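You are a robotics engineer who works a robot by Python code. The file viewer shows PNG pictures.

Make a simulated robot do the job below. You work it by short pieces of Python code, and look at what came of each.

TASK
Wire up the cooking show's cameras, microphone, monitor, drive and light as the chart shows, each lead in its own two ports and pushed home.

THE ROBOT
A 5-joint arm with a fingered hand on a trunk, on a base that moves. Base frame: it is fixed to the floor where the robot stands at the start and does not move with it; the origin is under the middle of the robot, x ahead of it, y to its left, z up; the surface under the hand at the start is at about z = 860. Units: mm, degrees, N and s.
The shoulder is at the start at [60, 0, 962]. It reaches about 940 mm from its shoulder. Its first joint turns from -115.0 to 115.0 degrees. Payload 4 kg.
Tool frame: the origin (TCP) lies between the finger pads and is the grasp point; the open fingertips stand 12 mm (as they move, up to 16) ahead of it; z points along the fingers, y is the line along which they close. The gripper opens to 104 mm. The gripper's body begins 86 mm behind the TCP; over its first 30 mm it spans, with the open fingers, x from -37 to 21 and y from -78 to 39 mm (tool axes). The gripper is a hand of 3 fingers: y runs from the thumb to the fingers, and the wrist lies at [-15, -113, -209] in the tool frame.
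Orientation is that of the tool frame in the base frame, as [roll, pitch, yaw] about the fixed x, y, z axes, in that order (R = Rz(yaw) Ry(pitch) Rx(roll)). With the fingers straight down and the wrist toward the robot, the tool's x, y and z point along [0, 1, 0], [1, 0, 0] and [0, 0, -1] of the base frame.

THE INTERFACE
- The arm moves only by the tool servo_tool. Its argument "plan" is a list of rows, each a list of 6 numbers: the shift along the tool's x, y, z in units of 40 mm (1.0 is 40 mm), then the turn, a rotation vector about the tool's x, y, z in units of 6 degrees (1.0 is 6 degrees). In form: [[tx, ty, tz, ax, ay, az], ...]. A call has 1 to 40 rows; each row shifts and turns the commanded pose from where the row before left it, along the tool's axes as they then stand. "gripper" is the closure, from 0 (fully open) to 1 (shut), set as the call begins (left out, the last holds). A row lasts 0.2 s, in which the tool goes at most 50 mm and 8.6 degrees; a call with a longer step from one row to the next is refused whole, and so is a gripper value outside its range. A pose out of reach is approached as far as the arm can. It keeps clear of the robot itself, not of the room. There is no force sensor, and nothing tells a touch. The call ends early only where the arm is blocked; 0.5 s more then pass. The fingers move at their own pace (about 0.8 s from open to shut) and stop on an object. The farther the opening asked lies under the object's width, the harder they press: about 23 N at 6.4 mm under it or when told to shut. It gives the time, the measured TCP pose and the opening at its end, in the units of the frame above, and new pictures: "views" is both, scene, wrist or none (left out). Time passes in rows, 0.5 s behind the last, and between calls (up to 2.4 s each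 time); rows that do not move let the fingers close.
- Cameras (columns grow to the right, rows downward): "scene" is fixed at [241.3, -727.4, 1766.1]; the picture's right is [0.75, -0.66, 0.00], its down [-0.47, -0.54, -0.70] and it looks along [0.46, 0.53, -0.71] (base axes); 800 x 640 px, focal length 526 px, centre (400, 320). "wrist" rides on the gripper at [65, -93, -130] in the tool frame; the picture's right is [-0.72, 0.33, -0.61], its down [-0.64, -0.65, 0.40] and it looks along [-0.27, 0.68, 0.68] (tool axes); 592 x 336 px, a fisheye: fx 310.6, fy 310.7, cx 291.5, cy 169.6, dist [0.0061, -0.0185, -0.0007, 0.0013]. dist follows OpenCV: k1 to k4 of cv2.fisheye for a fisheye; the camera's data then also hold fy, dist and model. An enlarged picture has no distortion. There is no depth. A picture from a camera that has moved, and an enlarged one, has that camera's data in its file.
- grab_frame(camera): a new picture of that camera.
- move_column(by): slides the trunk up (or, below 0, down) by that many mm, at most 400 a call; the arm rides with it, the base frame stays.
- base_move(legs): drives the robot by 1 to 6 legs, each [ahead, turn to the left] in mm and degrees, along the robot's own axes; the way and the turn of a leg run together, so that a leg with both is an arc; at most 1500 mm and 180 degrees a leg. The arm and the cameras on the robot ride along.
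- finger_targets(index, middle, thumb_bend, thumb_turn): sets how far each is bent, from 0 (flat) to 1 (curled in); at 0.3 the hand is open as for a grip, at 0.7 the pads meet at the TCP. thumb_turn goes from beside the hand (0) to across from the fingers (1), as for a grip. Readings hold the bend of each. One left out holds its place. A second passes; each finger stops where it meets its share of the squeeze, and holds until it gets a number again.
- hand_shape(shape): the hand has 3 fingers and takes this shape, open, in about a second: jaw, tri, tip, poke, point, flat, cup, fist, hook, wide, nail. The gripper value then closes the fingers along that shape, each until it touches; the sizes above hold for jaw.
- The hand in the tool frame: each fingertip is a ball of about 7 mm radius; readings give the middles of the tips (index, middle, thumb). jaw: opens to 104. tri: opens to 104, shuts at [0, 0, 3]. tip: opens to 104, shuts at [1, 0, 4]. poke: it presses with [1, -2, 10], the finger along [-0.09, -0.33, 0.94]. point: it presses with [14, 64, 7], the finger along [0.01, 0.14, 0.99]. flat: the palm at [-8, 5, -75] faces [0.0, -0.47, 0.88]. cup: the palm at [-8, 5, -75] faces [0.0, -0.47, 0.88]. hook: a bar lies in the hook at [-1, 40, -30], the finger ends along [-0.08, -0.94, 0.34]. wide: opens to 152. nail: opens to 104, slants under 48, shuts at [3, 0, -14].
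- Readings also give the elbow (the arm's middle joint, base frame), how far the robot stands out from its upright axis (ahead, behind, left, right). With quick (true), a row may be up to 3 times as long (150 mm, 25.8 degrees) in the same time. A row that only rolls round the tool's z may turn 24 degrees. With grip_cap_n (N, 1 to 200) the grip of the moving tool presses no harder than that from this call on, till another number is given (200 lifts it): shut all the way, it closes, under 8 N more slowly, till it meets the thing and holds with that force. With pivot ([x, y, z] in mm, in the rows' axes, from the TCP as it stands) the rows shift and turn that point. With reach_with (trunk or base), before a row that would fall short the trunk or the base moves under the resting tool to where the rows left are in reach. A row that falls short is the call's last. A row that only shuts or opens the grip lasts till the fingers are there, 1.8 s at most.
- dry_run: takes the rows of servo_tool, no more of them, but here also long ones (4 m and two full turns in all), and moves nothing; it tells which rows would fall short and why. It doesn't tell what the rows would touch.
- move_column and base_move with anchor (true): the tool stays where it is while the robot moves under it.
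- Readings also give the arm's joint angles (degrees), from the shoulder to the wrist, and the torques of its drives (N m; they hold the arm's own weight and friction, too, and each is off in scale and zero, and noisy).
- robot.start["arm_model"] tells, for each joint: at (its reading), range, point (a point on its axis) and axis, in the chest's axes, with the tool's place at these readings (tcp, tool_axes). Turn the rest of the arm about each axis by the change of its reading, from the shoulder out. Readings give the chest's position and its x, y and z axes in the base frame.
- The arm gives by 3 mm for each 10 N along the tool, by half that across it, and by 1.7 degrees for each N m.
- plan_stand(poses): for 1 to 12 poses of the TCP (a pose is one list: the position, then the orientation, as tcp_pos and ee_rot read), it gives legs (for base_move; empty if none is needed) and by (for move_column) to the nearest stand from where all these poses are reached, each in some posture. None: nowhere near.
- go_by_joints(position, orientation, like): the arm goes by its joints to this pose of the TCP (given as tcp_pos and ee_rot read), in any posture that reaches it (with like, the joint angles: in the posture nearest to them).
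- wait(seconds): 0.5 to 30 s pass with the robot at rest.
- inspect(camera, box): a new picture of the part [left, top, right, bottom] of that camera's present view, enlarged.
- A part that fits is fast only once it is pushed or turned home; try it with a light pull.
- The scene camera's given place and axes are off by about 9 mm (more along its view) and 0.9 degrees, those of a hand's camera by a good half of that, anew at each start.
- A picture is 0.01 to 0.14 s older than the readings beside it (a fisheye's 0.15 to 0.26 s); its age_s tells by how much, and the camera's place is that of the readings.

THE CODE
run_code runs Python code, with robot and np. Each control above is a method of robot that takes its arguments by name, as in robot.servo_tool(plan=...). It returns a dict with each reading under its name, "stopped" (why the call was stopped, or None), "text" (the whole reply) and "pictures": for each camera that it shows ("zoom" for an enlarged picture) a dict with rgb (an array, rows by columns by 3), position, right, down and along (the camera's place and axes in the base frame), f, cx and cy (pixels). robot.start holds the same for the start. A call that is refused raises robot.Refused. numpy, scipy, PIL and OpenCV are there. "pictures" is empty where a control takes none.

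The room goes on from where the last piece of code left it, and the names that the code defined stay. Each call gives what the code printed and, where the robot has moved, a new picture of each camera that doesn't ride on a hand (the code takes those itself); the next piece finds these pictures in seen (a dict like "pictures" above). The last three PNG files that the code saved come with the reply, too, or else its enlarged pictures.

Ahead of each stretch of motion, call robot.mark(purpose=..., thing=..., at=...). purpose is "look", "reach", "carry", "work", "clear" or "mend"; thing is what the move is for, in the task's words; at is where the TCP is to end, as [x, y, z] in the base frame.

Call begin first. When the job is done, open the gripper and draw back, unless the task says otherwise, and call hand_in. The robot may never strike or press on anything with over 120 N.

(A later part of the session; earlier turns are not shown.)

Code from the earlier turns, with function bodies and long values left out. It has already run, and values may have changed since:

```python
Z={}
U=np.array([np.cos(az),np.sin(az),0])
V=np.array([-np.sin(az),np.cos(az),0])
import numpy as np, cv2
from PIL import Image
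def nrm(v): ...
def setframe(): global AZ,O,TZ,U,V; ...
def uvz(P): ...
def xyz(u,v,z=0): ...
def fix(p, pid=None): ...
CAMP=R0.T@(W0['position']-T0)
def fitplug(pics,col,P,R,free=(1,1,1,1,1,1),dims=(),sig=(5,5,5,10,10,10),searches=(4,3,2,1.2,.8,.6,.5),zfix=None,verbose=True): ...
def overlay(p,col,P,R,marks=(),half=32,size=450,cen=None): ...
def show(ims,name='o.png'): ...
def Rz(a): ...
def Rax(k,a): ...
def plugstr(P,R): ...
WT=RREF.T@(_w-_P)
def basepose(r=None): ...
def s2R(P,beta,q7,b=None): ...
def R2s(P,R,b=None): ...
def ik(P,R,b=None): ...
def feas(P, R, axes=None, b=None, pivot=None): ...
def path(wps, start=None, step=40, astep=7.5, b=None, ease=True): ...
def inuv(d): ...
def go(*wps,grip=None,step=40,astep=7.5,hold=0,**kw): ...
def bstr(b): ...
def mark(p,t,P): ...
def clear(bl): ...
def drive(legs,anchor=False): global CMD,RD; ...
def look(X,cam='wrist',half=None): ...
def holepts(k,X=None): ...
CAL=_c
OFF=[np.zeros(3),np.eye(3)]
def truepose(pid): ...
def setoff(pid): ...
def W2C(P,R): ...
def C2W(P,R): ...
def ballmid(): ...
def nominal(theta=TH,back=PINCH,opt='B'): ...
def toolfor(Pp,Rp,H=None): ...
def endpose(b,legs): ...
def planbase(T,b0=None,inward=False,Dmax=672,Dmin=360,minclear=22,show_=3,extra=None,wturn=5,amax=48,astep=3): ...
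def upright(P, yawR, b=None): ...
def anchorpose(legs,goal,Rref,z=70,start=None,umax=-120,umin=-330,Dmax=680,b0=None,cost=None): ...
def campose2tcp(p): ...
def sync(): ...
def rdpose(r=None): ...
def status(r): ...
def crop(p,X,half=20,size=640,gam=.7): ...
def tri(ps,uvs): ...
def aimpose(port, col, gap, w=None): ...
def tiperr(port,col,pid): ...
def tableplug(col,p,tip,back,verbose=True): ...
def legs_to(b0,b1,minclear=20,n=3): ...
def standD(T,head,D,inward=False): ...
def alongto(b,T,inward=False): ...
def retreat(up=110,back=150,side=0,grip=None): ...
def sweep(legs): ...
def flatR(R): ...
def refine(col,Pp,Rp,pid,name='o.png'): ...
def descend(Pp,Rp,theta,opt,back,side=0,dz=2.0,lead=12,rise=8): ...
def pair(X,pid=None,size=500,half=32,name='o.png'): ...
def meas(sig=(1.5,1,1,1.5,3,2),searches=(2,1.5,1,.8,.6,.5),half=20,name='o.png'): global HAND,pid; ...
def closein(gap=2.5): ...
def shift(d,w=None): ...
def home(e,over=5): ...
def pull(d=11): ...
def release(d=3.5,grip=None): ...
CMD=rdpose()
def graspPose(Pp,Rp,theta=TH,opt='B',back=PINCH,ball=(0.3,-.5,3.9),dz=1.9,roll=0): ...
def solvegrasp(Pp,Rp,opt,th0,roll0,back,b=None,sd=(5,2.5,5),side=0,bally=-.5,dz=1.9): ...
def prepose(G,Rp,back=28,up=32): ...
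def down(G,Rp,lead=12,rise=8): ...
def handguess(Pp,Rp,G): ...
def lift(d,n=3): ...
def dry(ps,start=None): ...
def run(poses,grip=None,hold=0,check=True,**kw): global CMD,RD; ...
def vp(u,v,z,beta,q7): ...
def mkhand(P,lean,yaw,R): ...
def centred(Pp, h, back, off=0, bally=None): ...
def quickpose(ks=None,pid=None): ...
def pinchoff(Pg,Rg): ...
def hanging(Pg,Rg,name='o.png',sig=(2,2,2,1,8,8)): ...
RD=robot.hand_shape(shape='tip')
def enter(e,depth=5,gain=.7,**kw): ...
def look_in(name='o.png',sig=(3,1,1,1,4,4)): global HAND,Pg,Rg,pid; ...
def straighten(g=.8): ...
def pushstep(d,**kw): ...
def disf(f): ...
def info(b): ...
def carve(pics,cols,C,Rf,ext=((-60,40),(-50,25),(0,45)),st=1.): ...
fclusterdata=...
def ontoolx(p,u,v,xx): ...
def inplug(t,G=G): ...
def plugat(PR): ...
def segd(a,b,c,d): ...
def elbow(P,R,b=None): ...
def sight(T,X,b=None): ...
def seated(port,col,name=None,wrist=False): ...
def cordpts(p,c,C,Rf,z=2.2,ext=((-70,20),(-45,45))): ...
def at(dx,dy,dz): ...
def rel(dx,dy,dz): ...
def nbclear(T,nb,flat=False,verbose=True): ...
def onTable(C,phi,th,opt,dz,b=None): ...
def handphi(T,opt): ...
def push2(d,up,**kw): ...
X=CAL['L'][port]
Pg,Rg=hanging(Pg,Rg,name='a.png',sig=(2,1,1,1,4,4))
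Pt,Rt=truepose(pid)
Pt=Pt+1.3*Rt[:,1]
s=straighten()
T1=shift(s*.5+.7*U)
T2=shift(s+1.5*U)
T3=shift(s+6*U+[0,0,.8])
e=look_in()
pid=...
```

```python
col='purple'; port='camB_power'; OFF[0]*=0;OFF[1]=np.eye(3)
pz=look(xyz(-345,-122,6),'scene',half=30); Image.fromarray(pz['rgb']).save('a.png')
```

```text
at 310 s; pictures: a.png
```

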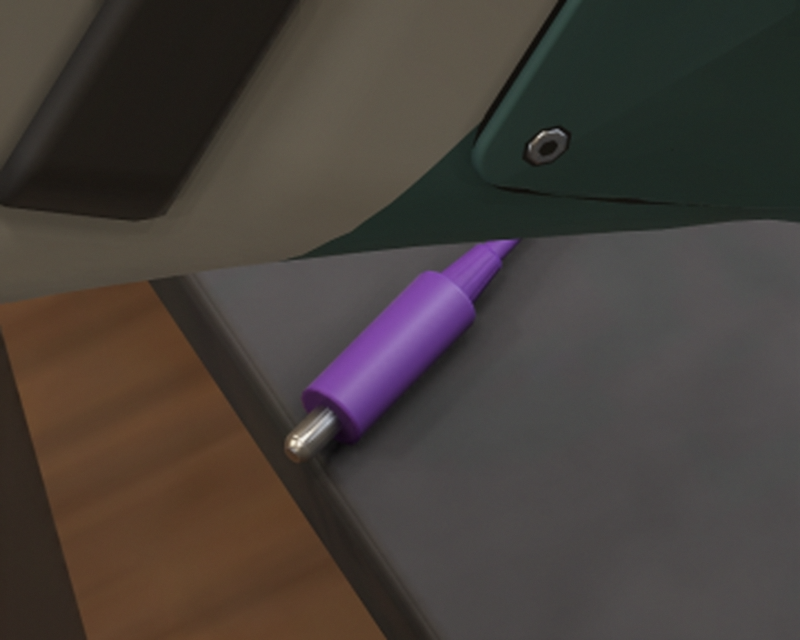

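```python
Pp,Rp=tableplug(col,pz,(293,450),(452,292))
HAND=nominal(50,19,'A'); T=toolfor(CAL['L'][port],Rz(AZ))
for th in (44,50,55):
    G=graspPose(Pp,flatR(Rp),th,'A',19,dz=-.2); print(th,uvz(G[0]+G[1]@WT),uvz(G[0]+G[1]@CAMP))
    for head in (-60,-30):
        for D in (560,600,660):
            b1=standD(G,head,D,inward=True); T_=feas(*T,axes=[U,.03*V,[0,0,.03]],b=b1,pivot=HAND[0]); k=ik(*T_,b1)
            print('  ',D,bstr(b1),'clr %.0f'%clear([b1]),ik(*G,b1)['q'].round(),'| port',k['ok'],k['q'].round(),k['D'],plugat(T_)[-10:],[float(v[0]) for v in nbclear(T_,'camB_video',True).values()])
```

```text
fit purple n [90] inl [87] med [0.07] d [ 0.98  0.42  0.04  0.   -4.79  3.52] sd [0.18 0.19 0.3  0.79 0.54]
  purple uvz [-364.41 -133.58    7.29] az -154.2 pitch 4.8 roll -0.1
44 [-273.23   36.04  171.14] [-262.91   19.23   59.51]
   560 u -465 v -446 head -60.0 z 1076 clr 0 [-133.   51.   86.   99.  122.] | port False [-116.   61.   95.  -75.  -30.] 522  roll 50.9 [23.3, 30.6, 35.4, 9.1]
   600 u -477 v -485 head -60.0 z 1076 clr 12 [-133.   56.   74.  105.  122.] | port False [-117.   64.   86.  -69.  -30.] 558  roll 50.6 [23.3, 30.6, 35.4, 9.4]
   660 u -494 v -542 head -60.0 z 1076 clr 0 [-133.   68.   50.  116.  122.] | port False [-119.   71.   69.  -59.  -30.] 613  roll 50.3 [23.4, 30.6, 35.5, 9.6]
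   560 u -487 v -468 head -30.0 z 1076 clr 0 [-103.   51.   86.   99.  122.] | port True [-86.  61.  95. -75. -30.] 522  roll 50.9 [23.3, 30.6, 35.4, 9.1]
   600 u -499 v -507 head -30.0 z 1076 clr 0 [-103.   56.   74.  105.  122.] | port True [-87.  64.  86. -69. -30.] 558  roll 50.6 [23.3, 30.6, 35.4, 9.4]
   660 u -516 v -564 head -30.0 z 1076 clr 0 [-103.   68.   50.  116.  122.] | port True [-89.  71.  69. -59. -30.] 613  roll 50.3 [23.4, 30.6, 35.5, 9.6]
50 [-258.47   43.18  155.93] [-258.67   21.28   44.71]
   560 u -476 v -429 head -60.0 z 1076 clr 0 [-130.   52.   86.  101.  117.] | port False [-115.   57.   99.  -69.  -33.] 510  roll 44.9 [21.9, 29.3, 33.9, 14.0]
   600 u -489 v -467 head -60.0 z 1076 clr 0 [-130.   58.   74.  107.  117.] | port False [-115.   62.   89.  -67.  -31.] 548  roll 47.6 [22.7, 29.9, 34.7, 12.8]
   660 u -510 v -524 head -60.0 z 1076 clr 0 [-130.   69.   50.  119.  117.] | port False [-117.   65.   74.  -46.  -37.] 600  roll 37.7 [21.0, 28.2, 31.8, 17.5]
   560 u -498 v -451 head -30.0 z 1076 clr 0 [-100.   52.   86.  101.  117.] | port True [-85.  57.  99. -69. -33.] 510  roll 44.9 [21.9, 29.3, 33.9, 14.0]
   600 u -511 v -489 head -30.0 z 1076 clr 0 [-100.   58.   74.  107.  117.] | port True [-85.  62.  89. -67. -31.] 548  roll 47.6 [22.7, 29.9, 34.7, 12.8]
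   660 u -532 v -546 head -30.0 z 1076 clr 0 [-100.   69.   50.  119.  117.] | port True [-87.  65.  74. -46. -37.] 600  roll 37.7 [21.0, 28.2, 31.8, 17.5]
55 [-247.31   48.57  142.  ] [-256.21   22.47   32.05]
   560 u -482 v -416 head -60.0 z 1076 clr 0 [-128.   54.   86.  103.  113.] | port False [-114.   57.  100.  -71.  -33.] 503  roll 45.3 [21.7, 29.1, 33.6, 13.9]
   600 u -496 v -453 head -60.0 z 1076 clr 0 [-128.   59.   74.  110.  113.] | port False [-114.   60.   91.  -64.  -33.] 539  roll 44.6 [21.8, 29.2, 33.7, 14.2]
   660 u -519 v -509 head -60.0 z 1076 clr 5 [-128.   71.   50.  122.  113.] | port False [-115.   66.   75.  -54.  -34.] 595  roll 43.7 [22.0, 29.3, 33.8, 14.6]
   560 u -504 v -438 head -30.0 z 1076 clr 0 [-98.  54.  86. 103. 113.] | port True [-84.  57. 100. -71. -33.] 503  roll 45.3 [21.7, 29.1, 33.6, 13.9]
   600 u -518 v -475 head -30.0 z 1076 clr 0 [-98.  59.  74. 110. 113.] | port True [-84.  60.  91. -64. -33.] 539  roll 44.6 [21.8, 29.2, 33.7, 14.2]
   660 u -541 v -531 head -30.0 z 1076 clr 0 [-98.  71.  50. 122. 113.] | port True [-85.  66.  75. -54. -34.] 595  roll 43.7 [22.0, 29.3, 33.8, 14.6]
at 310 s; pictures: none, as the robot has not moved
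```

```python
Cn=xyz(-349,-96,5.4); G=graspPose(Cn,Rz(AZ+181),50,'A',0,dz=-.2); b0=basepose(); print(uvz(G[0]+G[1]@WT),uvz(G[0]+G[1]@CAMP))
for head in (-52,-45):
    for D in (590,620):
        b1=standD(G,head,D,inward=True); T_=feas(*toolfor(CAL['L'][port],Rz(AZ)),axes=[U,.03*V,[0,0,.03]],b=b1,pivot=HAND[0]); k=ik(*T_,b1)
        print(D,bstr(b1),'clr %.0f'%clear([b1]),ik(*G,b1)['q'].round(),'| port',k['ok'],k['q'].round(),k['D'],plugat(T_)[-10:],[float(v[0]) for v in nbclear(T_,'camB_video',True).values()]); legs_to(b0,b1,n=1)
```

```text
[-197.68   19.67  154.05] [-207.05   -0.12   42.82]
590 u -646 v -352 head -52.0 z 1076 clr 148 [-98.  57.  77. 106. 117.] | port True [-95.  54.  75.  -6. -67.] 595  roll -3.9 [5.7, 9.4, 10.7, 24.8]
  [[0.0, -72.7], [-46.9, 0.0], [0.0, 105.6]] clear 109
620 u -667 v -373 head -52.0 z 1076 clr 148 [-98.  61.  67. 111. 117.] | port True [-95.  59.  65.  -1. -66.] 625  roll -3.7 [5.8, 9.5, 10.8, 24.8]
  [[0.0, 75.7], [22.6, 0.0], [0.0, -42.7]] clear 139
590 u -651 v -357 head -45.0 z 1076 clr 149 [-91.  57.  77. 106. 117.] | port True [-88.  54.  75.  -6. -67.] 595  roll -3.9 [5.7, 9.4, 10.7, 24.8]
  [[0.0, 103.9], [40.1, 0.0], [0.0, -64.0]] clear 119
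620 u -672 v -378 head -45.0 z 1076 clr 150 [-91.  61.  67. 111. 117.] | port True [-88.  59.  65.  -1. -66.] 625  roll -3.7 [5.8, 9.5, 10.8, 24.8]
  [[0.0, 58.1], [18.8, 0.0], [0.0, -18.2]] clear 149
at 310 s; pictures: none, as the robot has not moved
```

```python
mark('reach','purple lead, first plug',Cn); legs=[(-18,36)]; sweep(legs); drive(legs)
Rf=flatR(Rp); C0=Pp-19*Rf[:,0]
G0=onTable(C0,178,49,'A',1.5); print(handphi(G0,'A'),ik(*G0))
Pre=feas(G0[0]+[0,0,30]+14*U,G0[1])
ps=path([vp(-220,-110,120,0,-20),vp(-290,-115,80,-38,88),Pre],step=36,astep=8)
print(len(ps),[int(uvz(p+R@CAMP)[2]) for p,R in ps])
run(ps,grip=.77,hold=2,grip_cap_n=10)
pid=quickpose(); Pp,Rp=refine(col,Pp,Rp,pid,name='a.png'); setoff(pid); print(RD['joint torques'],np.round(RD['fingertips'],1))
```

```text
sweep [[-131.0, -494.0, 129.0], [-123.0, -307.0, 129.0], [-172.0, -126.0, 129.0]]
t 311.9 planned u -696 v -353 head -48.9 z 1076 | got u -696 v -353 head -48.0 z 1075 | clear 150 tcp [-174.14 -119.97  130.44] 
172.79327210524383 {'ok': True, 'q': array([-85.79,  57.73,  73.65, 107.02, 117.61]), 'D': 600, 'beta': np.float64(-58.4), 'eps': np.float64(-0.0)}
31 [234, 240, 246, 252, 258, 264, 268, 273, 276, 278, 278, 278, 276, 273, 268, 262, 256, 248, 239, 230, 220, 210, 199, 187, 175, 160, 144, 124, 103, 82, 76]
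t 318.5 tcp uvz [-330.86 -125.64   38.82] err [-0.22  0.51 -0.86] [-0.14 -0.09 -0.03] late [ 0.88  0.67 -1.21] w 26.1 
 pose 102 0 ports, dp [0. 0. 0. 0. 0. 0.] max res 0.0
 fit purple n [40, 90] inl [38, 80] med [0.11, 0.18] d [-2.4  -2.32 -3.3   0.    2.7  -2.36] sd [0.26 0.05 0.13 0.75 0.32]
  purple uvz [-363.81 -130.02    3.1 ] az -156.6 pitch 2.1 roll -0.0
off [-0.22  0.51 -0.86] [-0.15 -0.06 -0.03]
[-0.18, -16.13, 1.11, -3.9, 0.05, 0.63, -0.13] [[  0.4  19.6   3.6]
 [ -9.2  -3.8 -47.1]
 [  0.  -20.1   2.1]]
at 319 s; pictures: scene, a.png
```

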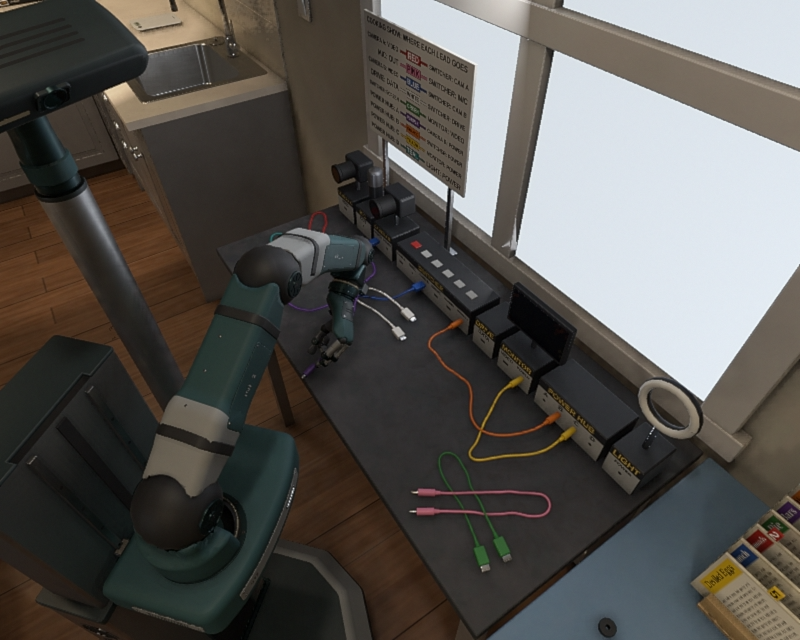

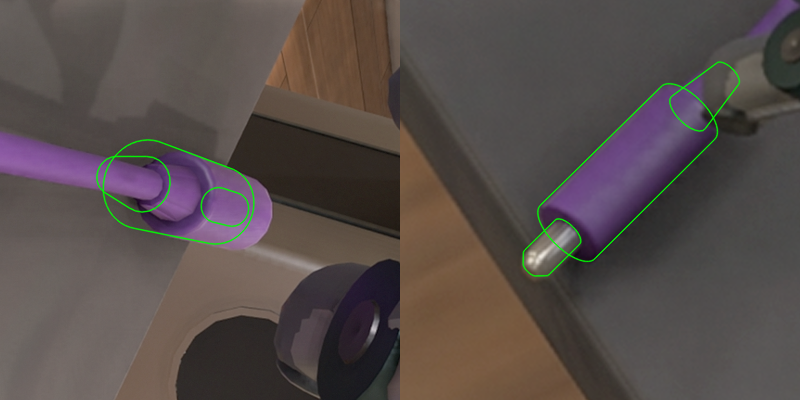

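```python
Pp,Rp=tableplug(col,pz,(293,450),(452,292)); Pp[2]=TZ+6.3; Rp=flatR(Rp)
Pp,Rp=refine(col,Pp,Rp,pid,name='a.png'); Rf=flatR(Rp); C0=Pp-18*Rf[:,0]; print(uvz(C0))
OFF[0]=xyz(-.5,0,-.3)-xyz(0,0,0); OFF[1]=np.eye(3)
w=[onTable(C0+5*U-1*V,175,50,'A',10),onTable(C0,175,50,'A',2.2),onTable(C0-3*U+20*V,175,50,'A',2.2),onTable(C0-4*U+38*V,175,50,'A',2.2)]
run(path(w,step=9),hold=2)
pid=quickpose(); print(RD['joint torques'],np.round(RD['fingertips'],1),handphi(CMD,'A'))
pair(CMD[0],pid,size=500,half=36,name='b.png')
```

```text
fit purple n [90] inl [87] med [0.07] d [ 0.98  0.42  0.04  0.   -4.79  3.52] sd [0.18 0.19 0.3  0.79 0.54]
  purple uvz [-364.41 -133.58    7.29] az -154.2 pitch 4.8 roll -0.1
 fit purple n [40, 90] inl [37, 78] med [0.09, 0.18] d [-1.64 -2.32 -3.74  0.   -1.15 -2.48] sd [0.3  0.05 0.13 0.78 0.3 ]
  purple uvz [-364.21 -130.18    2.86] az -156.7 pitch 1.1 roll 0.0
[-347.68 -123.06    2.86]
t 321.2 tcp uvz [-348.91  -85.96    9.71] err [-0.5  -0.29 -0.93] [-0.16 -0.24  0.05] late [-0.32 -1.2  -2.23] w 26.2 
 pose 103 0 ports, dp [0. 0. 0. 0. 0. 0.] max res 0.0
[0.17, -17.5, 1.18, -3.68, 0.06, 0.57, -0.12] [[  0.4  19.6   3.6]
 [ -9.2  -3.8 -47.1]
 [  0.  -20.1   2.1]] 177.6770620569916
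at 321 s; pictures: scene, a.png, b.png
```

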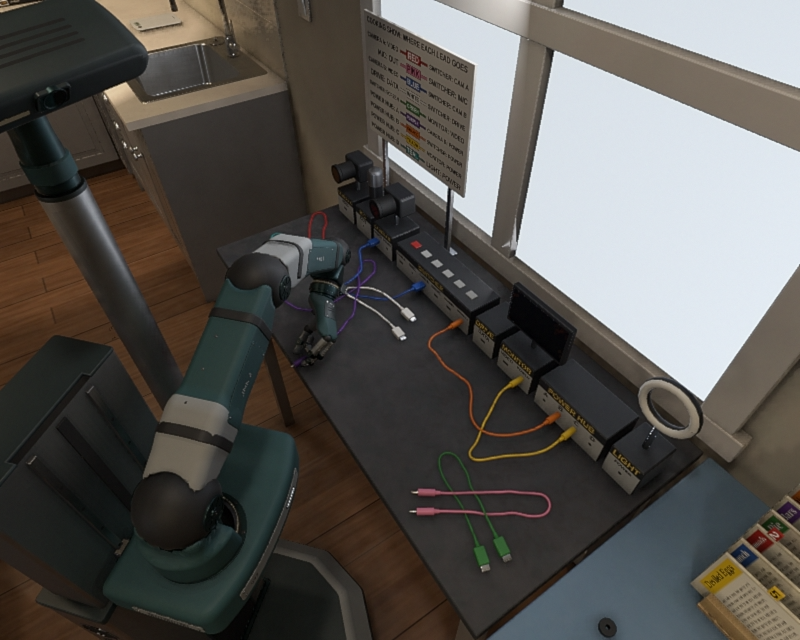

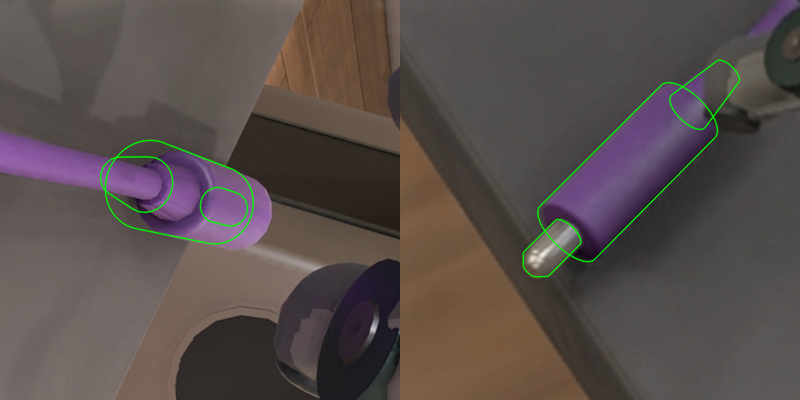

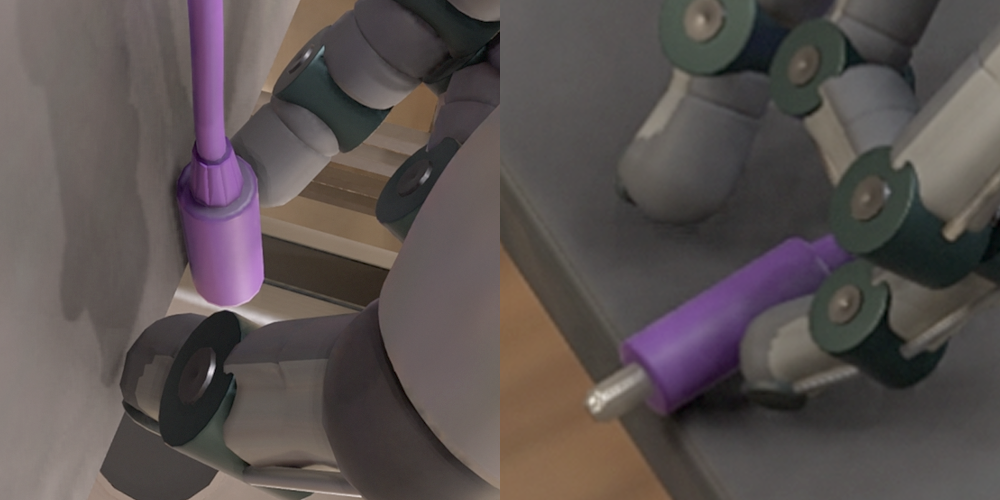

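```python
q=[fix(p,pid) for p in [look(CMD[0],half=60),look(CMD[0],'scene')]]
Pq,Rq=tableplug(col,look(CMD[0],'scene',half=30),(0,0),(0,0),verbose=False) if False else (xyz(-367,-98,5),Rz(AZ+188))
Pp,Rp=fitplug(q,col,Pq,Rq,sig=(4,4,3,2,4,8),searches=(5,4,3,2,1.2,.8,.6,.5)); print(plugstr(Pp,Rp)); pinchoff(Pp,Rp)
show([overlay(a,col,Pp,Rp,size=500,half=28) for a in q],'a.png')
```

```text
fit purple n [45, 66] inl [43, 48] med [0.07, 0.06] d [ 1.71 -5.02 -0.84  0.   -0.1   0.36] sd [0.17 0.07 0.04 0.25 0.4 ]
uvz [-369.38  -93.36    4.19] az -171.6 pitch 0.1 roll -0.0
 tips (back, y, above axis) [[15.3, 11.4, 2.9], [23.5, -28.3, 4.2]]
at 321 s; pictures: a.png
```

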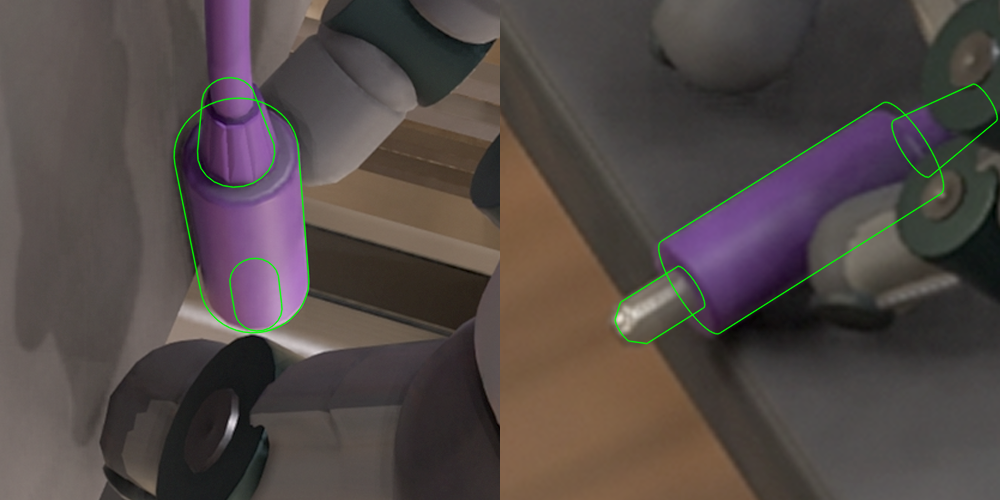

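```python
C0=CMD
run([feas(C0[0]+6*V-[0,0,1],C0[1],axes=[[0,0,1]]),feas(C0[0]+5*V-[0,0,4.2],C0[1],axes=[[0,0,1]])],hold=2)
print(RD['joint torques'],np.round(RD['fingertips'],1))
run([],grip=1,hold=3,grip_cap_n=10)
pid=quickpose(); print(RD['joint torques'],np.round(RD['fingertips'],1),RD['bend'])
q=[fix(p,pid) for p in [look(CMD[0],half=60),look(CMD[0],'scene')]]
Pp,Rp=fitplug(q,col,Pp+14*V,Rz(-7)@Rp,sig=(4,4,3,2,4,8),searches=(5,4,3,2,1.2,.8,.6,.5)); print(plugstr(Pp,Rp)); pinchoff(Pp,Rp)
show([overlay(a,col,Pp,Rp,size=500,half=28) for a in q],'a.png')
```

```text
t 322.7 tcp uvz [-348.13  -80.13    8.31] err [0.28 0.54 1.87] [-0.36 -0.   -0.01] late [ 0.5  -1.03  0.57] w 22.3 
[-1.83, -14.43, 1.31, -3.45, 0.07, -0.33, 0.0] [[  1.1  15.6   3.5]
 [ -7.7  -3.1 -52.5]
 [  0.2 -12.3   0.3]]
t 323.9 tcp uvz [-348.33  -80.22    8.56] err [0.08 0.45 2.13] [-0.42  0.02 -0.  ] late [ 0.42 -1.2   0.43] w 17.1 
 pose 104 0 ports, dp [0. 0. 0. 0. 0. 0.] max res 0.0
[-2.87, -14.09, 1.33, -3.66, 0.07, -0.73, 0.0] [[  0.6  14.5   3.2]
 [ -7.3  -3.1 -58.3]
 [  0.1  -7.7   1. ]] [0.65, 1.0, 0.65, 1.0]
 fit purple n [24, 68] inl [15, 62] med [0.11, 0.09] d [ 0.92  3.59  0.87  0.   -1.48  0.03] sd [0.19 0.1  0.09 0.63 0.69]
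uvz [-370.2   -82.99    5.45] az -178.6 pitch 1.6 roll -0.0
 tips (back, y, above axis) [[19.0, 11.1, 1.2], [21.6, -11.1, 3.0]]
at 324 s; pictures: scene, a.png
```

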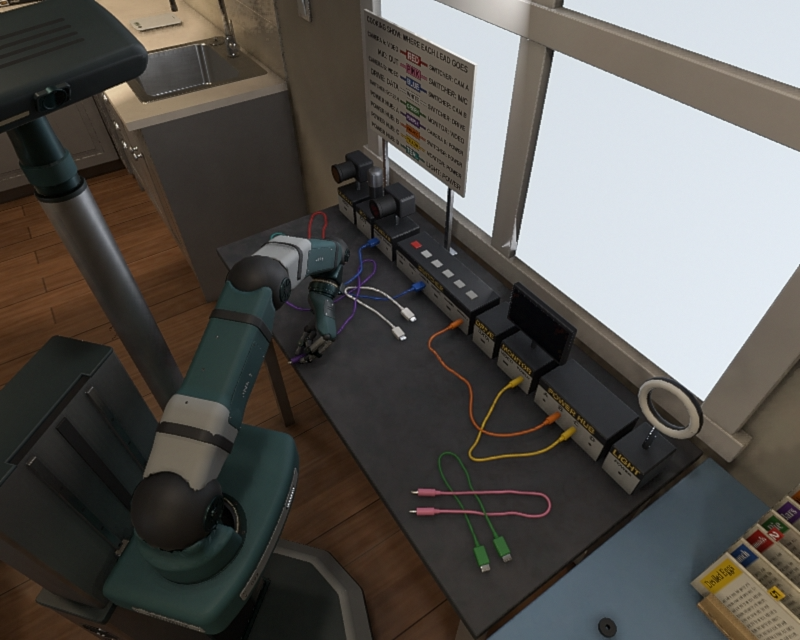

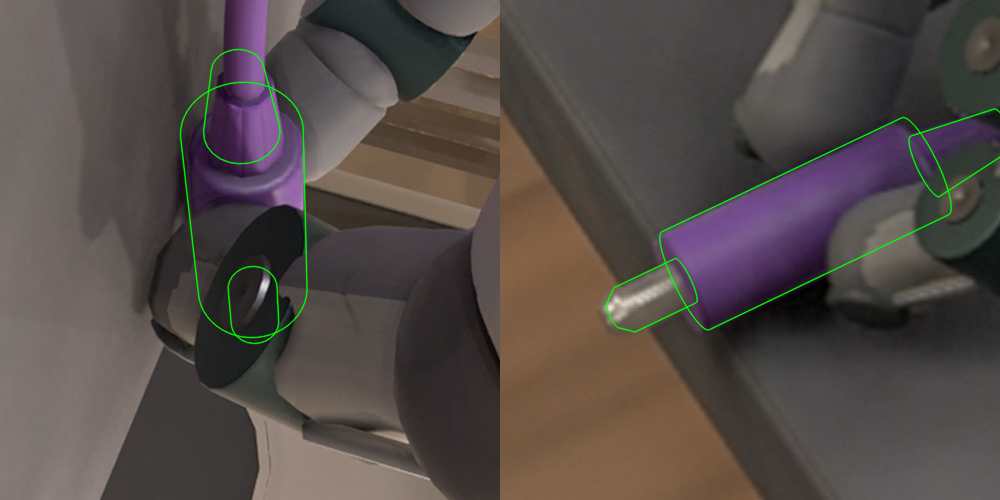

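```python
Pt,Rt=truepose(pid); HAND=(Rt.T@(Pp-Pt)+[0,-3,0]+1.5*(Rt.T@Rp[:,0]),Rt.T@Rp); OFF[0]*=0; OFF[1]=np.eye(3)
mark('carry','purple lead, first plug to camera B power',CAL['L'][port]-35*U)
bb,q7,_,_=R2s(*CMD); P1=CMD[0]+[0,0,30]+6*U; T0=feas(CMD[0]+[0,0,3],CMD[1]); T1=(P1,s2R(P1,bb,q7))
T=toolfor(CAL['L'][port]-(18+9)*U+[0,0,1],Rz(AZ)); T_=feas(*T,axes=[U,.03*V,[0,0,.03]],pivot=HAND[0]); print(ik(*T_),plugat(T_))
ps=[T0]+path([T1],start=T0,step=9,ease=False)+path([vp(-305,-65,80,-22,80),vp(-255,-25,90,15,15),vp(-175,45,80,46,-48),(T_[0]-18*U+[0,0,14],T_[1]),T_],start=T1,step=26,astep=8.2)
print(len(ps))
for q in ps[::4]+ps[-1:]: print(plugat(q),uvz(q[0]+q[1]@CAMP).round())
run(ps,grip=1,hold=2)
e=meas(sig=(3,2,2,2,6,6),searches=(4,3,2,1.5,1,.8,.6,.5),half=30,name='a.png'); Pt,Rt=truepose(pid); pinchoff(Pt+Rt@HAND[0],Rt@HAND[1])
```

```text
{'ok': True, 'q': array([-89.77,  56.14,  71.27,  -4.98, -62.51]), 'D': 608, 'beta': np.float64(57.6), 'eps': np.float64(0.0)} uvz [-27.01 106.65  32.3 ] az -0.0 pitch 0.0 roll -1.0
36
uvz [-371.68  -80.48    6.33] az -178.5 pitch 1.5 roll -0.4 [-205.    9.   44.]
uvz [-365.68  -80.27   33.33] az -179.1 pitch 1.5 roll -0.4 [-198.    8.   71.]
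uvz [-343.94  -74.27   55.31] az -168.1 pitch -6.6 roll -24.9 [-201.   17.  148.]
uvz [-317.27  -66.08   69.3 ] az -150.7 pitch -22.4 roll -39.6 [-227.   22.  216.]
uvz [-288.19  -53.85   69.81] az -124.4 pitch -38.6 roll -35.2 [-268.   23.  246.]
uvz [-253.57  -35.7    69.3 ] az -84.4 pitch -48.8 roll -20.1 [-309.    9.  249.]
uvz [-208.43   -4.04   67.36] az -40.4 pitch -41.9 roll -6.7 [-326.   -6.  220.]
uvz [-161.69   34.1    68.54] az -11.4 pitch -21.5 roll -1.0 [-316.  -21.  171.]
uvz [-76.79  87.83  53.03] az -1.3 pitch -5.1 roll -0.5 [-242.    7.  110.]
uvz [-27.01 106.65  32.3 ] az -0.0 pitch 0.0 roll -1.0 [-195.   22.   76.]
t 331.8 tcp uvz [-50.23 107.14  36.82] err [-0.06 -0.33  0.8 ] [-0.03  0.08 -0.11] late [-0.85 -0.83 -0.92] w 8.6 
 pose 105 3 ports, dp [ 1.48  0.62  0.35  0.03 -0.01 -0.02] max res 1.1
 fit purple n [36, 47] inl [27, 47] med [0.12, 0.11] d [ 3.74  1.72 -2.77  0.   -0.09  0.68] sd [0.44 0.52 0.4  1.34 1.34]
 plug uvz [-21.96 108.94  30.63] az 0.5 pitch 0.0 roll -1.0
 in hand [-12.92   2.62  24.36] lean 131.6 yaw 3.9 roll 0.3
 torques [-0.27, -18.3, 1.35, -4.94, 0.05, -0.65, -0.1]
 TIP-PORT [-12.95   2.37  -0.66]
 tips (back, y, above axis) [[24.2, 9.5, 3.0], [25.7, -12.9, 4.6]]
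at 332 s; pictures: scene, a.png
```

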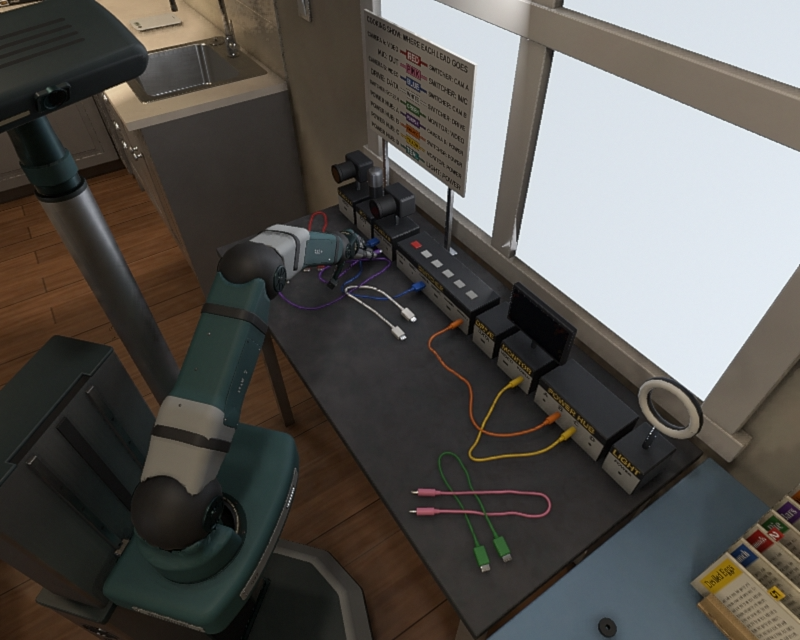

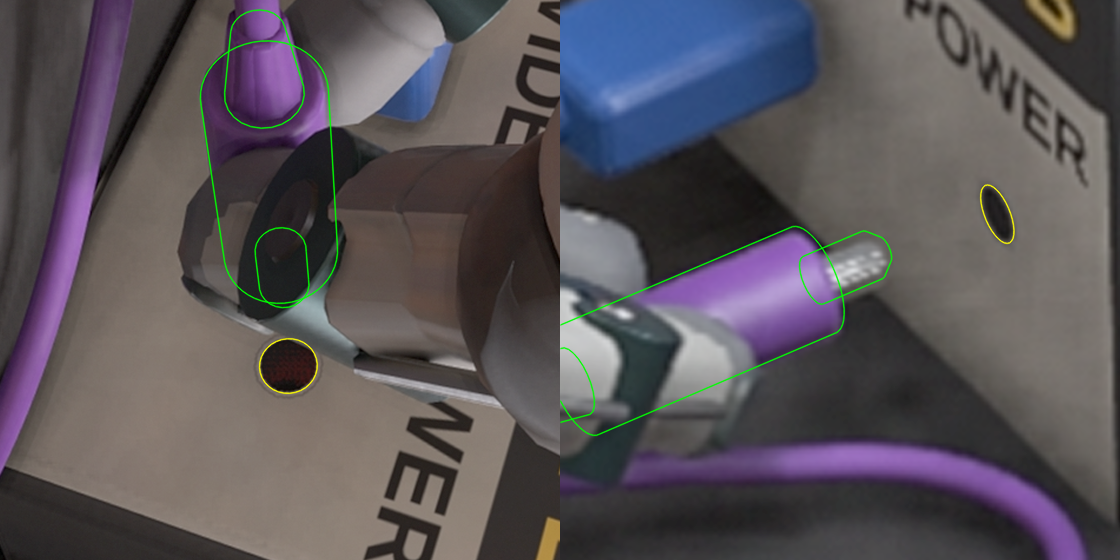

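```python
setoff(pid); go(aimpose(port,col,2.0),step=12,astep=4,hold=1); e=meas(name='a.png',sig=(2,1.5,1.5,1.5,4,4),searches=(3,2,1.5,1,.8,.6,.5)); Pt,Rt=truepose(pid); pinchoff(Pt+Rt@HAND[0],Rt@HAND[1])
if np.abs(e[1:]).max()<2.2 and e[0]<-.3:
    mark('work',col+' lead, push plug into '+port,CAL['L'][port]-22*U); setoff(pid)
    d=.3*(e[1]*V+[0,0,e[2]]); T1=aimpose(port,col,min(1.0,-e[0])); T2=aimpose(port,col,-6.5); T1=(T1[0]+d,T1[1]); T2=(T2[0]+d,T2[1])
    run([T1]+path([T2],start=T1,step=4,ease=False),check=False); e=look_in(); print(e)
```

```text
off [1.31 0.51 1.15] [ 0.01  0.08 -0.13]
 aim uvz [-11.01 106.65  31.3 ] az -0.0 pitch -0.0 roll -1.5 614
t 332.7 tcp uvz [-38.98 106.33  37.2 ] err [0.25 0.83 0.51] [ 0.18  0.42 -0.01] late [-0.5   0.87 -1.53] w 9.6 
 pose 106 2 ports, dp [ 0.66 -0.71  0.94 -0.07 -0.    0.  ] max res 0.4
 fit purple n [39, 45] inl [29, 35] med [0.11, 0.17] d [-0.36  0.09 -0.03  0.    1.74  1.14] sd [0.42 0.46 0.34 1.09 1.16]
 plug uvz [-11.72 106.82  30.95] az 1.2 pitch -2.1 roll -1.4
 in hand [-12.3    2.98  24.39] lean 129.9 yaw 5.0 roll 0.5
 torques [-0.68, -18.18, 1.34, -5.32, 0.05, -0.59, -0.08]
 TIP-PORT [-2.72  0.37 -0.67]
 tips (back, y, above axis) [[23.7, 9.1, 2.7], [25.9, -12.6, 5.3]]
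off [1.01 0.23 1.45] [ 0.17  0.39 -0.01]
 aim uvz [-10.01 106.65  31.3 ] az -0.0 pitch -0.0 roll 2.9 605
 aim uvz [ -2.51 106.65  31.3 ] az -0.0 pitch -0.0 roll 2.1 612
t 333.8 tcp uvz [-29.79 107.38  35.82] err [0.48 1.75 0.01] [0.21 0.08 0.19] late [ 0.58  0.71 -0.71] w 6.8 
 pose 107 2 ports, dp [ 0.5  -1.04 -0.08 -0.09  0.01  0.02] max res 0.3
 fit purple n [7, 0] inl [5, 0] med [0.06, None] d [ 0.73 -0.78 -0.19  0.   -5.76  0.05] sd [2.84 0.68 0.45 1.4  2.37]
uvz [ -1.71 106.63  31.01] az 0.0 pitch 6.1 roll 2.1 tip [ 7.25 -0.02  0.67]
 tips (back, y, above axis) [[24.7, 4.6, 4.7], [26.5, -8.3, 7.4]]
 torques [-0.36, -18.22, 1.24, -4.54, 0.06, -0.69, -0.11]
[ 7.25 -0.02  0.67]
at 334 s; pictures: scene, a.png, o.png
```

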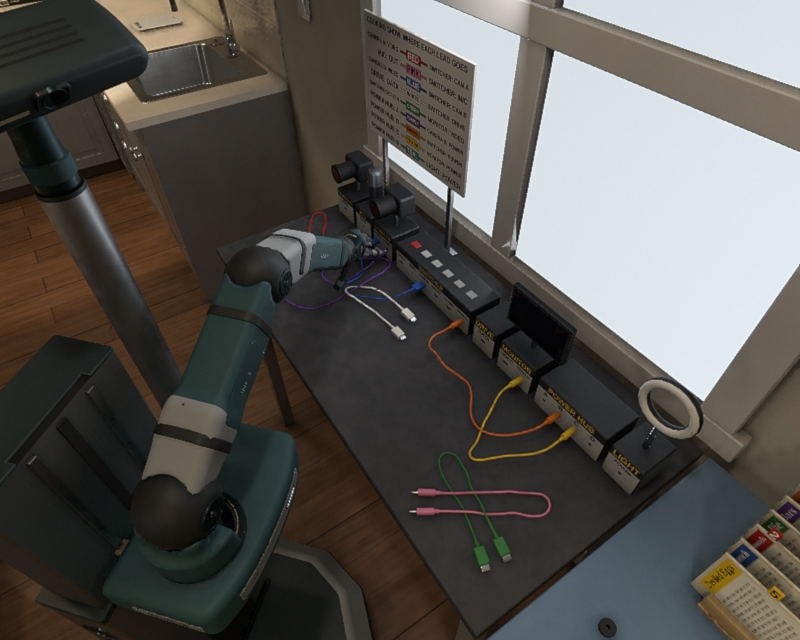

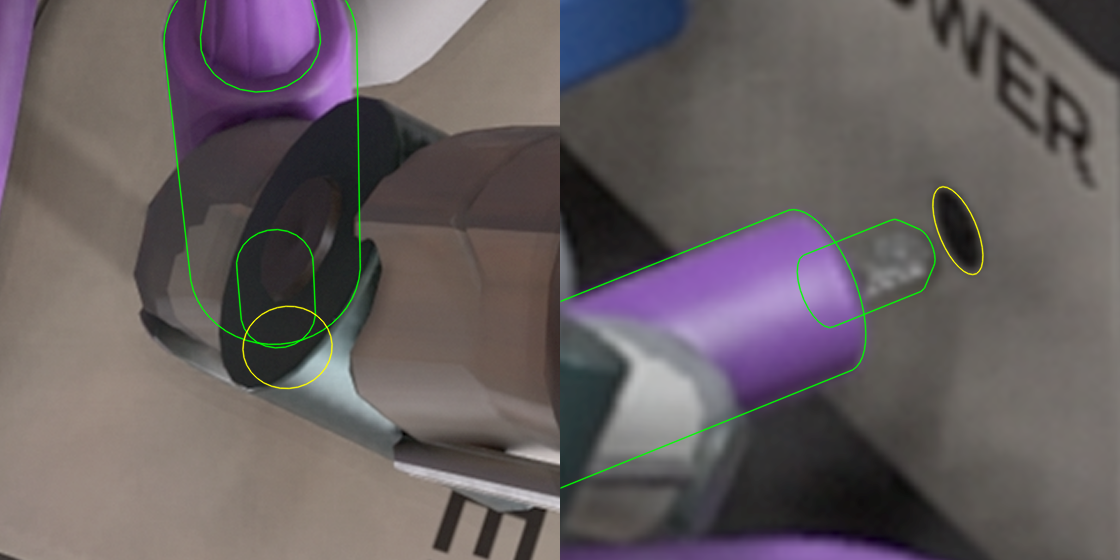

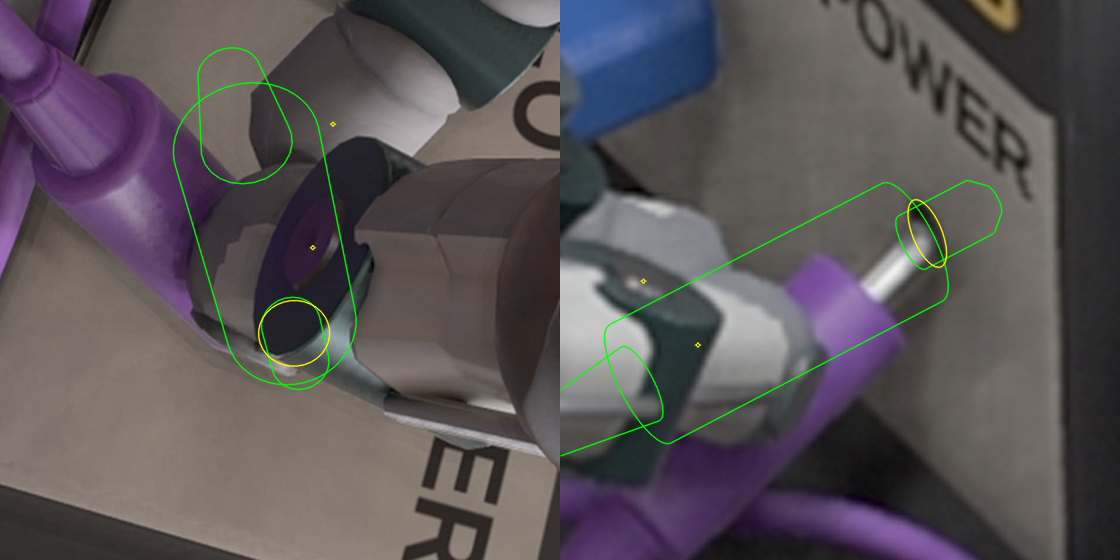

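```python
X=CAL['L'][port]
q=[fix(p,pid) for p in [look(X-22*U-[0,0,6],half=70),look(X-18*U,'scene')]]
for az,pt in ((0,15),(5,20),(0,25)):
    R0=Rz(AZ+az)@Rax([0,1,0],-pt); Pq,Rq=fitplug(q,col,X-8*R0[:,0],R0,sig=(3,3,3,1,10,10),searches=(5,4,3,2,1.5,1,.8,.6,.5)); print(plugstr(Pq,Rq),'tip',inuv(Pq+9*Rq[:,0]-X))
Pg,Rg=Pq,Rq; pinchoff(Pg,Rg); print(np.round(RD['fingertips'],1))
show([overlay(p,col,Pg,Rg,marks=[holepts(port)],size=600,half=45) for p in q],'a.png')
sync(); Image.fromarray(Z['full']['rgb']).resize((1184,672),Image.LANCZOS).save('b.png')
```

```text
fit purple n [36, 49] inl [33, 34] med [0.03, 0.2] d [-0.61 -2.71 -3.14  0.   -1.37 11.42] sd [0.27 0.19 0.23 0.67 0.45]
uvz [ -7.89 106.91  26.31] az 11.9 pitch 16.1 roll -3.1 tip [ 0.58  2.04 -2.5 ]
 fit purple n [36, 49] inl [33, 35] med [0.04, 0.2] d [-0.92 -0.75 -1.08  0.    3.96  6.74] sd [0.27 0.17 0.25 0.67 0.43]
uvz [ -7.86 106.98  26.22] az 12.0 pitch 15.9 roll -2.1 tip [ 0.62  2.13 -2.61]
 fit purple n [43, 50] inl [35, 31] med [0.04, 0.2] d [-0.34 -1.32 -1.17  0.   -5.21  3.  ] sd [0.25 0.2  0.26 1.04 0.79]
uvz [ -7.72 106.12  27.91] az 3.5 pitch 30.2 roll -1.4 tip [ 0.05 -0.06  1.14]
 tips (back, y, above axis) [[13.4, 5.8, 14.3], [14.8, -7.1, 17.0]]
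[[  1.    6.9   3.1]
 [ -7.4  -2.7 -55.8]
 [ -0.4  -6.    0.7]]
at 334 s; pictures: a.png, b.png
```

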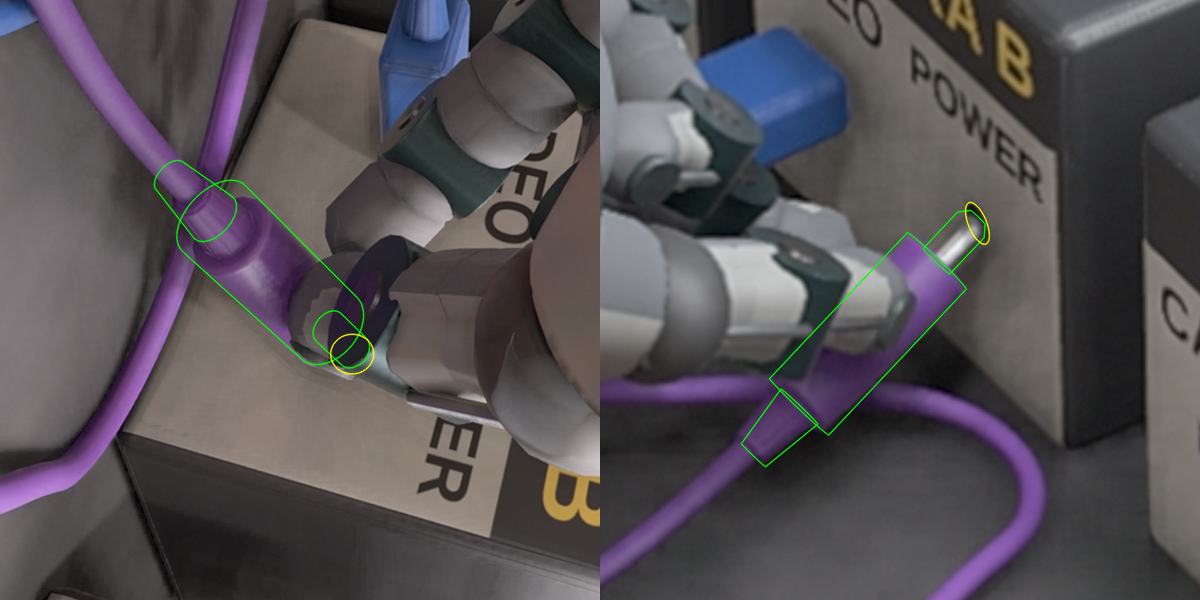

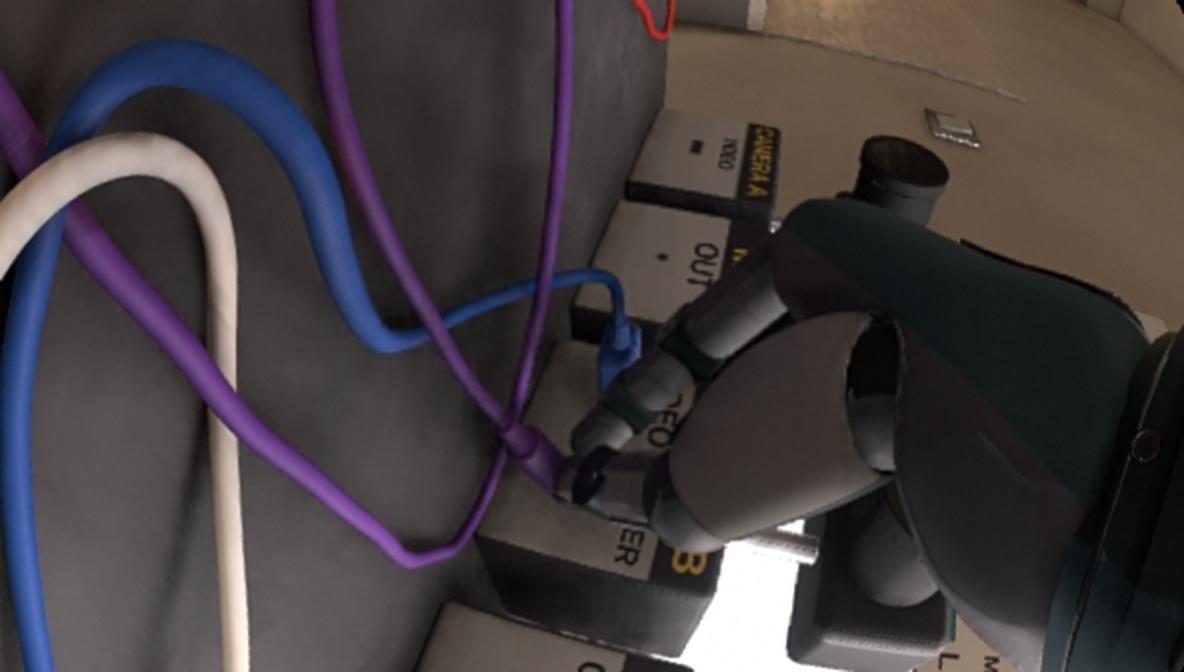

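```python
Pg,Rg=fitplug(q,col,Pg,Rg,sig=(2,2,2,1,6,6),searches=(2,1.5,1,.8,.6,.5)); print(plugstr(Pg,Rg),'tip',inuv(Pg+9*Rg[:,0]-X)); pinchoff(Pg,Rg)
g=carve(q,['purple'],X,Rz(AZ),ext=((-70,0),(-40,40),(0,30)))['purple']
for y0 in (-35,-25,-18,-12,12,18,25):
    s=g[(g[:,1]>=y0)&(g[:,1]<y0+2)]
    if len(s)>1:
        lab=fclusterdata(s[:,[0,2]],1.8,criterion='distance'); print(y0,[(np.round(s[lab==l][:,[0,2]].mean(0),1).tolist(),int((lab==l).sum())) for l in set(lab)])
show([overlay(p,col,Pg,Rg,marks=[holepts(port)],size=600,half=28) for p in q],'a.png')
```

```text
fit purple n [44, 50] inl [35, 31] med [0.05, 0.2] d [ 0.01  0.01 -0.02  0.   -0.02 -0.01] sd [0.24 0.18 0.28 1.03 0.78]
uvz [ -7.71 106.13  27.9 ] az 3.5 pitch 30.2 roll -1.4 tip [ 0.06 -0.06  1.13]
 tips (back, y, above axis) [[13.5, 5.7, 14.4], [14.9, -7.2, 17.1]]
-35 [([-16.5, 2.4], 65)]
-25 [([-64.1, 26.0], 129), ([-7.5, 2.0], 43)]
-18 [([-53.7, 22.7], 377), ([-6.0, 2.2], 48)]
-12 [([-47.2, 18.6], 667), ([-6.6, 2.7], 65)]
12 [([-9.7, 6.9], 313), ([-43.1, 10.8], 185), ([-62.0, 17.0], 1)]
18 [([-50.0, 10.6], 71), ([-16.5, 1.3], 6), ([-1.4, 6.0], 30)]
at 334 s; pictures: a.png
```

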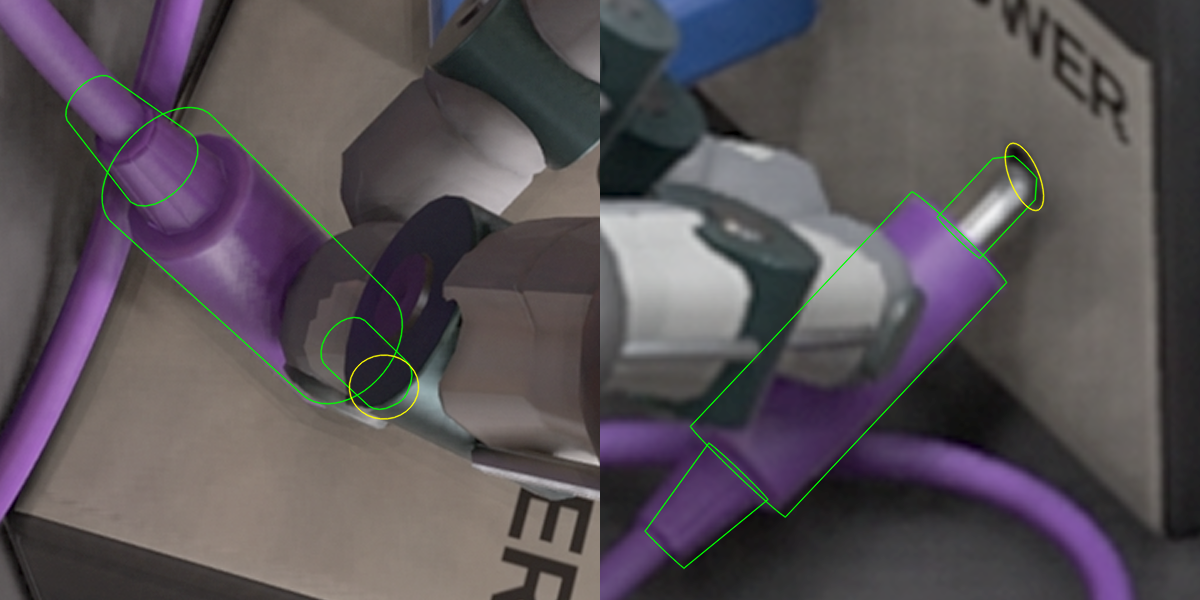

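```python
Cc=Pg-22*Rg[:,0]; cr=[crop(p,Cc,26,600) for p in q]
ims=[]
for c in cr:
    im=np.ascontiguousarray((255*(c['rgb']/255.)**.75).astype(np.uint8))
    for k in range(0,600,50):
        cv2.line(im,(k,0),(k,8),(255,255,0),1); cv2.line(im,(0,k),(8,k),(255,255,0),1)
    ims.append(im)
show(ims,'a.png')
```

```text
at 334 s; pictures: a.png
```

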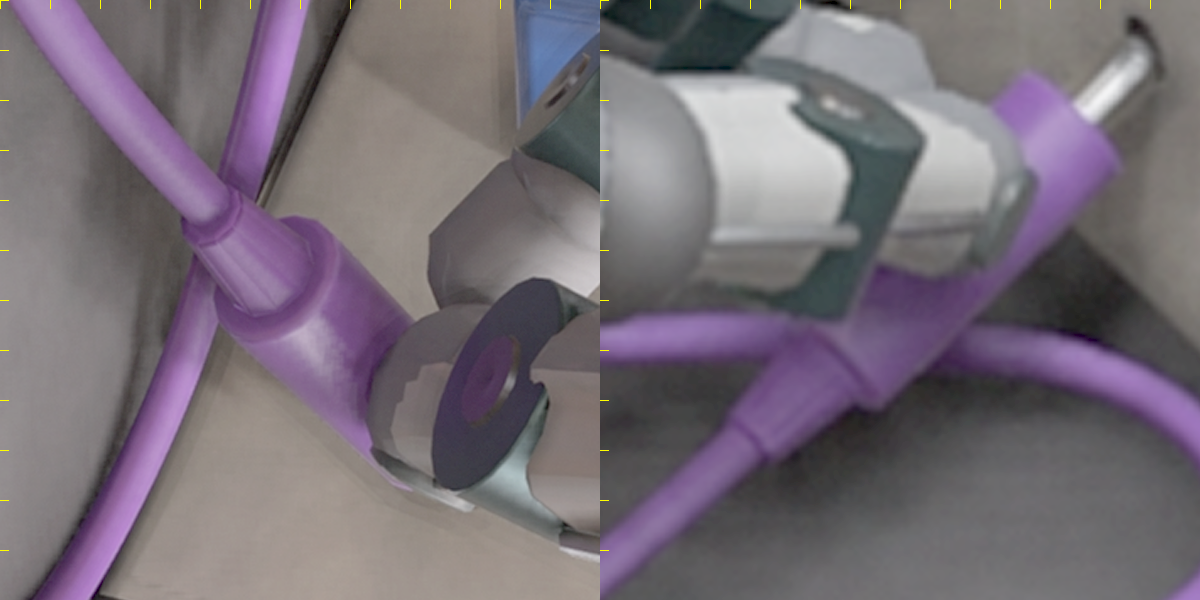

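```python
r1=tri(cr,[(275,279),(236,363)]); r2=tri(cr,[(213,215),(151,439)]); print(r1,r2)
B1=r1[0] if isinstance(r1,tuple) else r1; B2=r2[0] if isinstance(r2,tuple) else r2
print(inuv(B1-X),inuv(B2-X),np.linalg.norm(B1-X),np.linalg.norm(B2-B1))
h=nrm(X-[0,0,.5]-B1); Rg=np.stack([h,nrm(np.cross([0,0,1],h)),np.cross(h,nrm(np.cross([0,0,1],h)))],1); Pg=B1+30*h; print(plugstr(Pg,Rg))
show([overlay(p,col,Pg,Rg,marks=[holepts(port)],size=600,half=28) for p in q],'a.png')
```

```text
(array([911.37, 105.39, 876.84]), np.float64(0.13592274336555374)) (array([902.18, 105.95, 872.99]), np.float64(0.06258616188221007))
[-35.65  -5.43 -14.62] [-44.82  -6.24 -18.47] 38.91362721852759 9.979384291948156
uvz [ -8.04 105.43  27.61] az 8.7 pitch 21.4 roll 0.0
at 334 s; pictures: a.png
```

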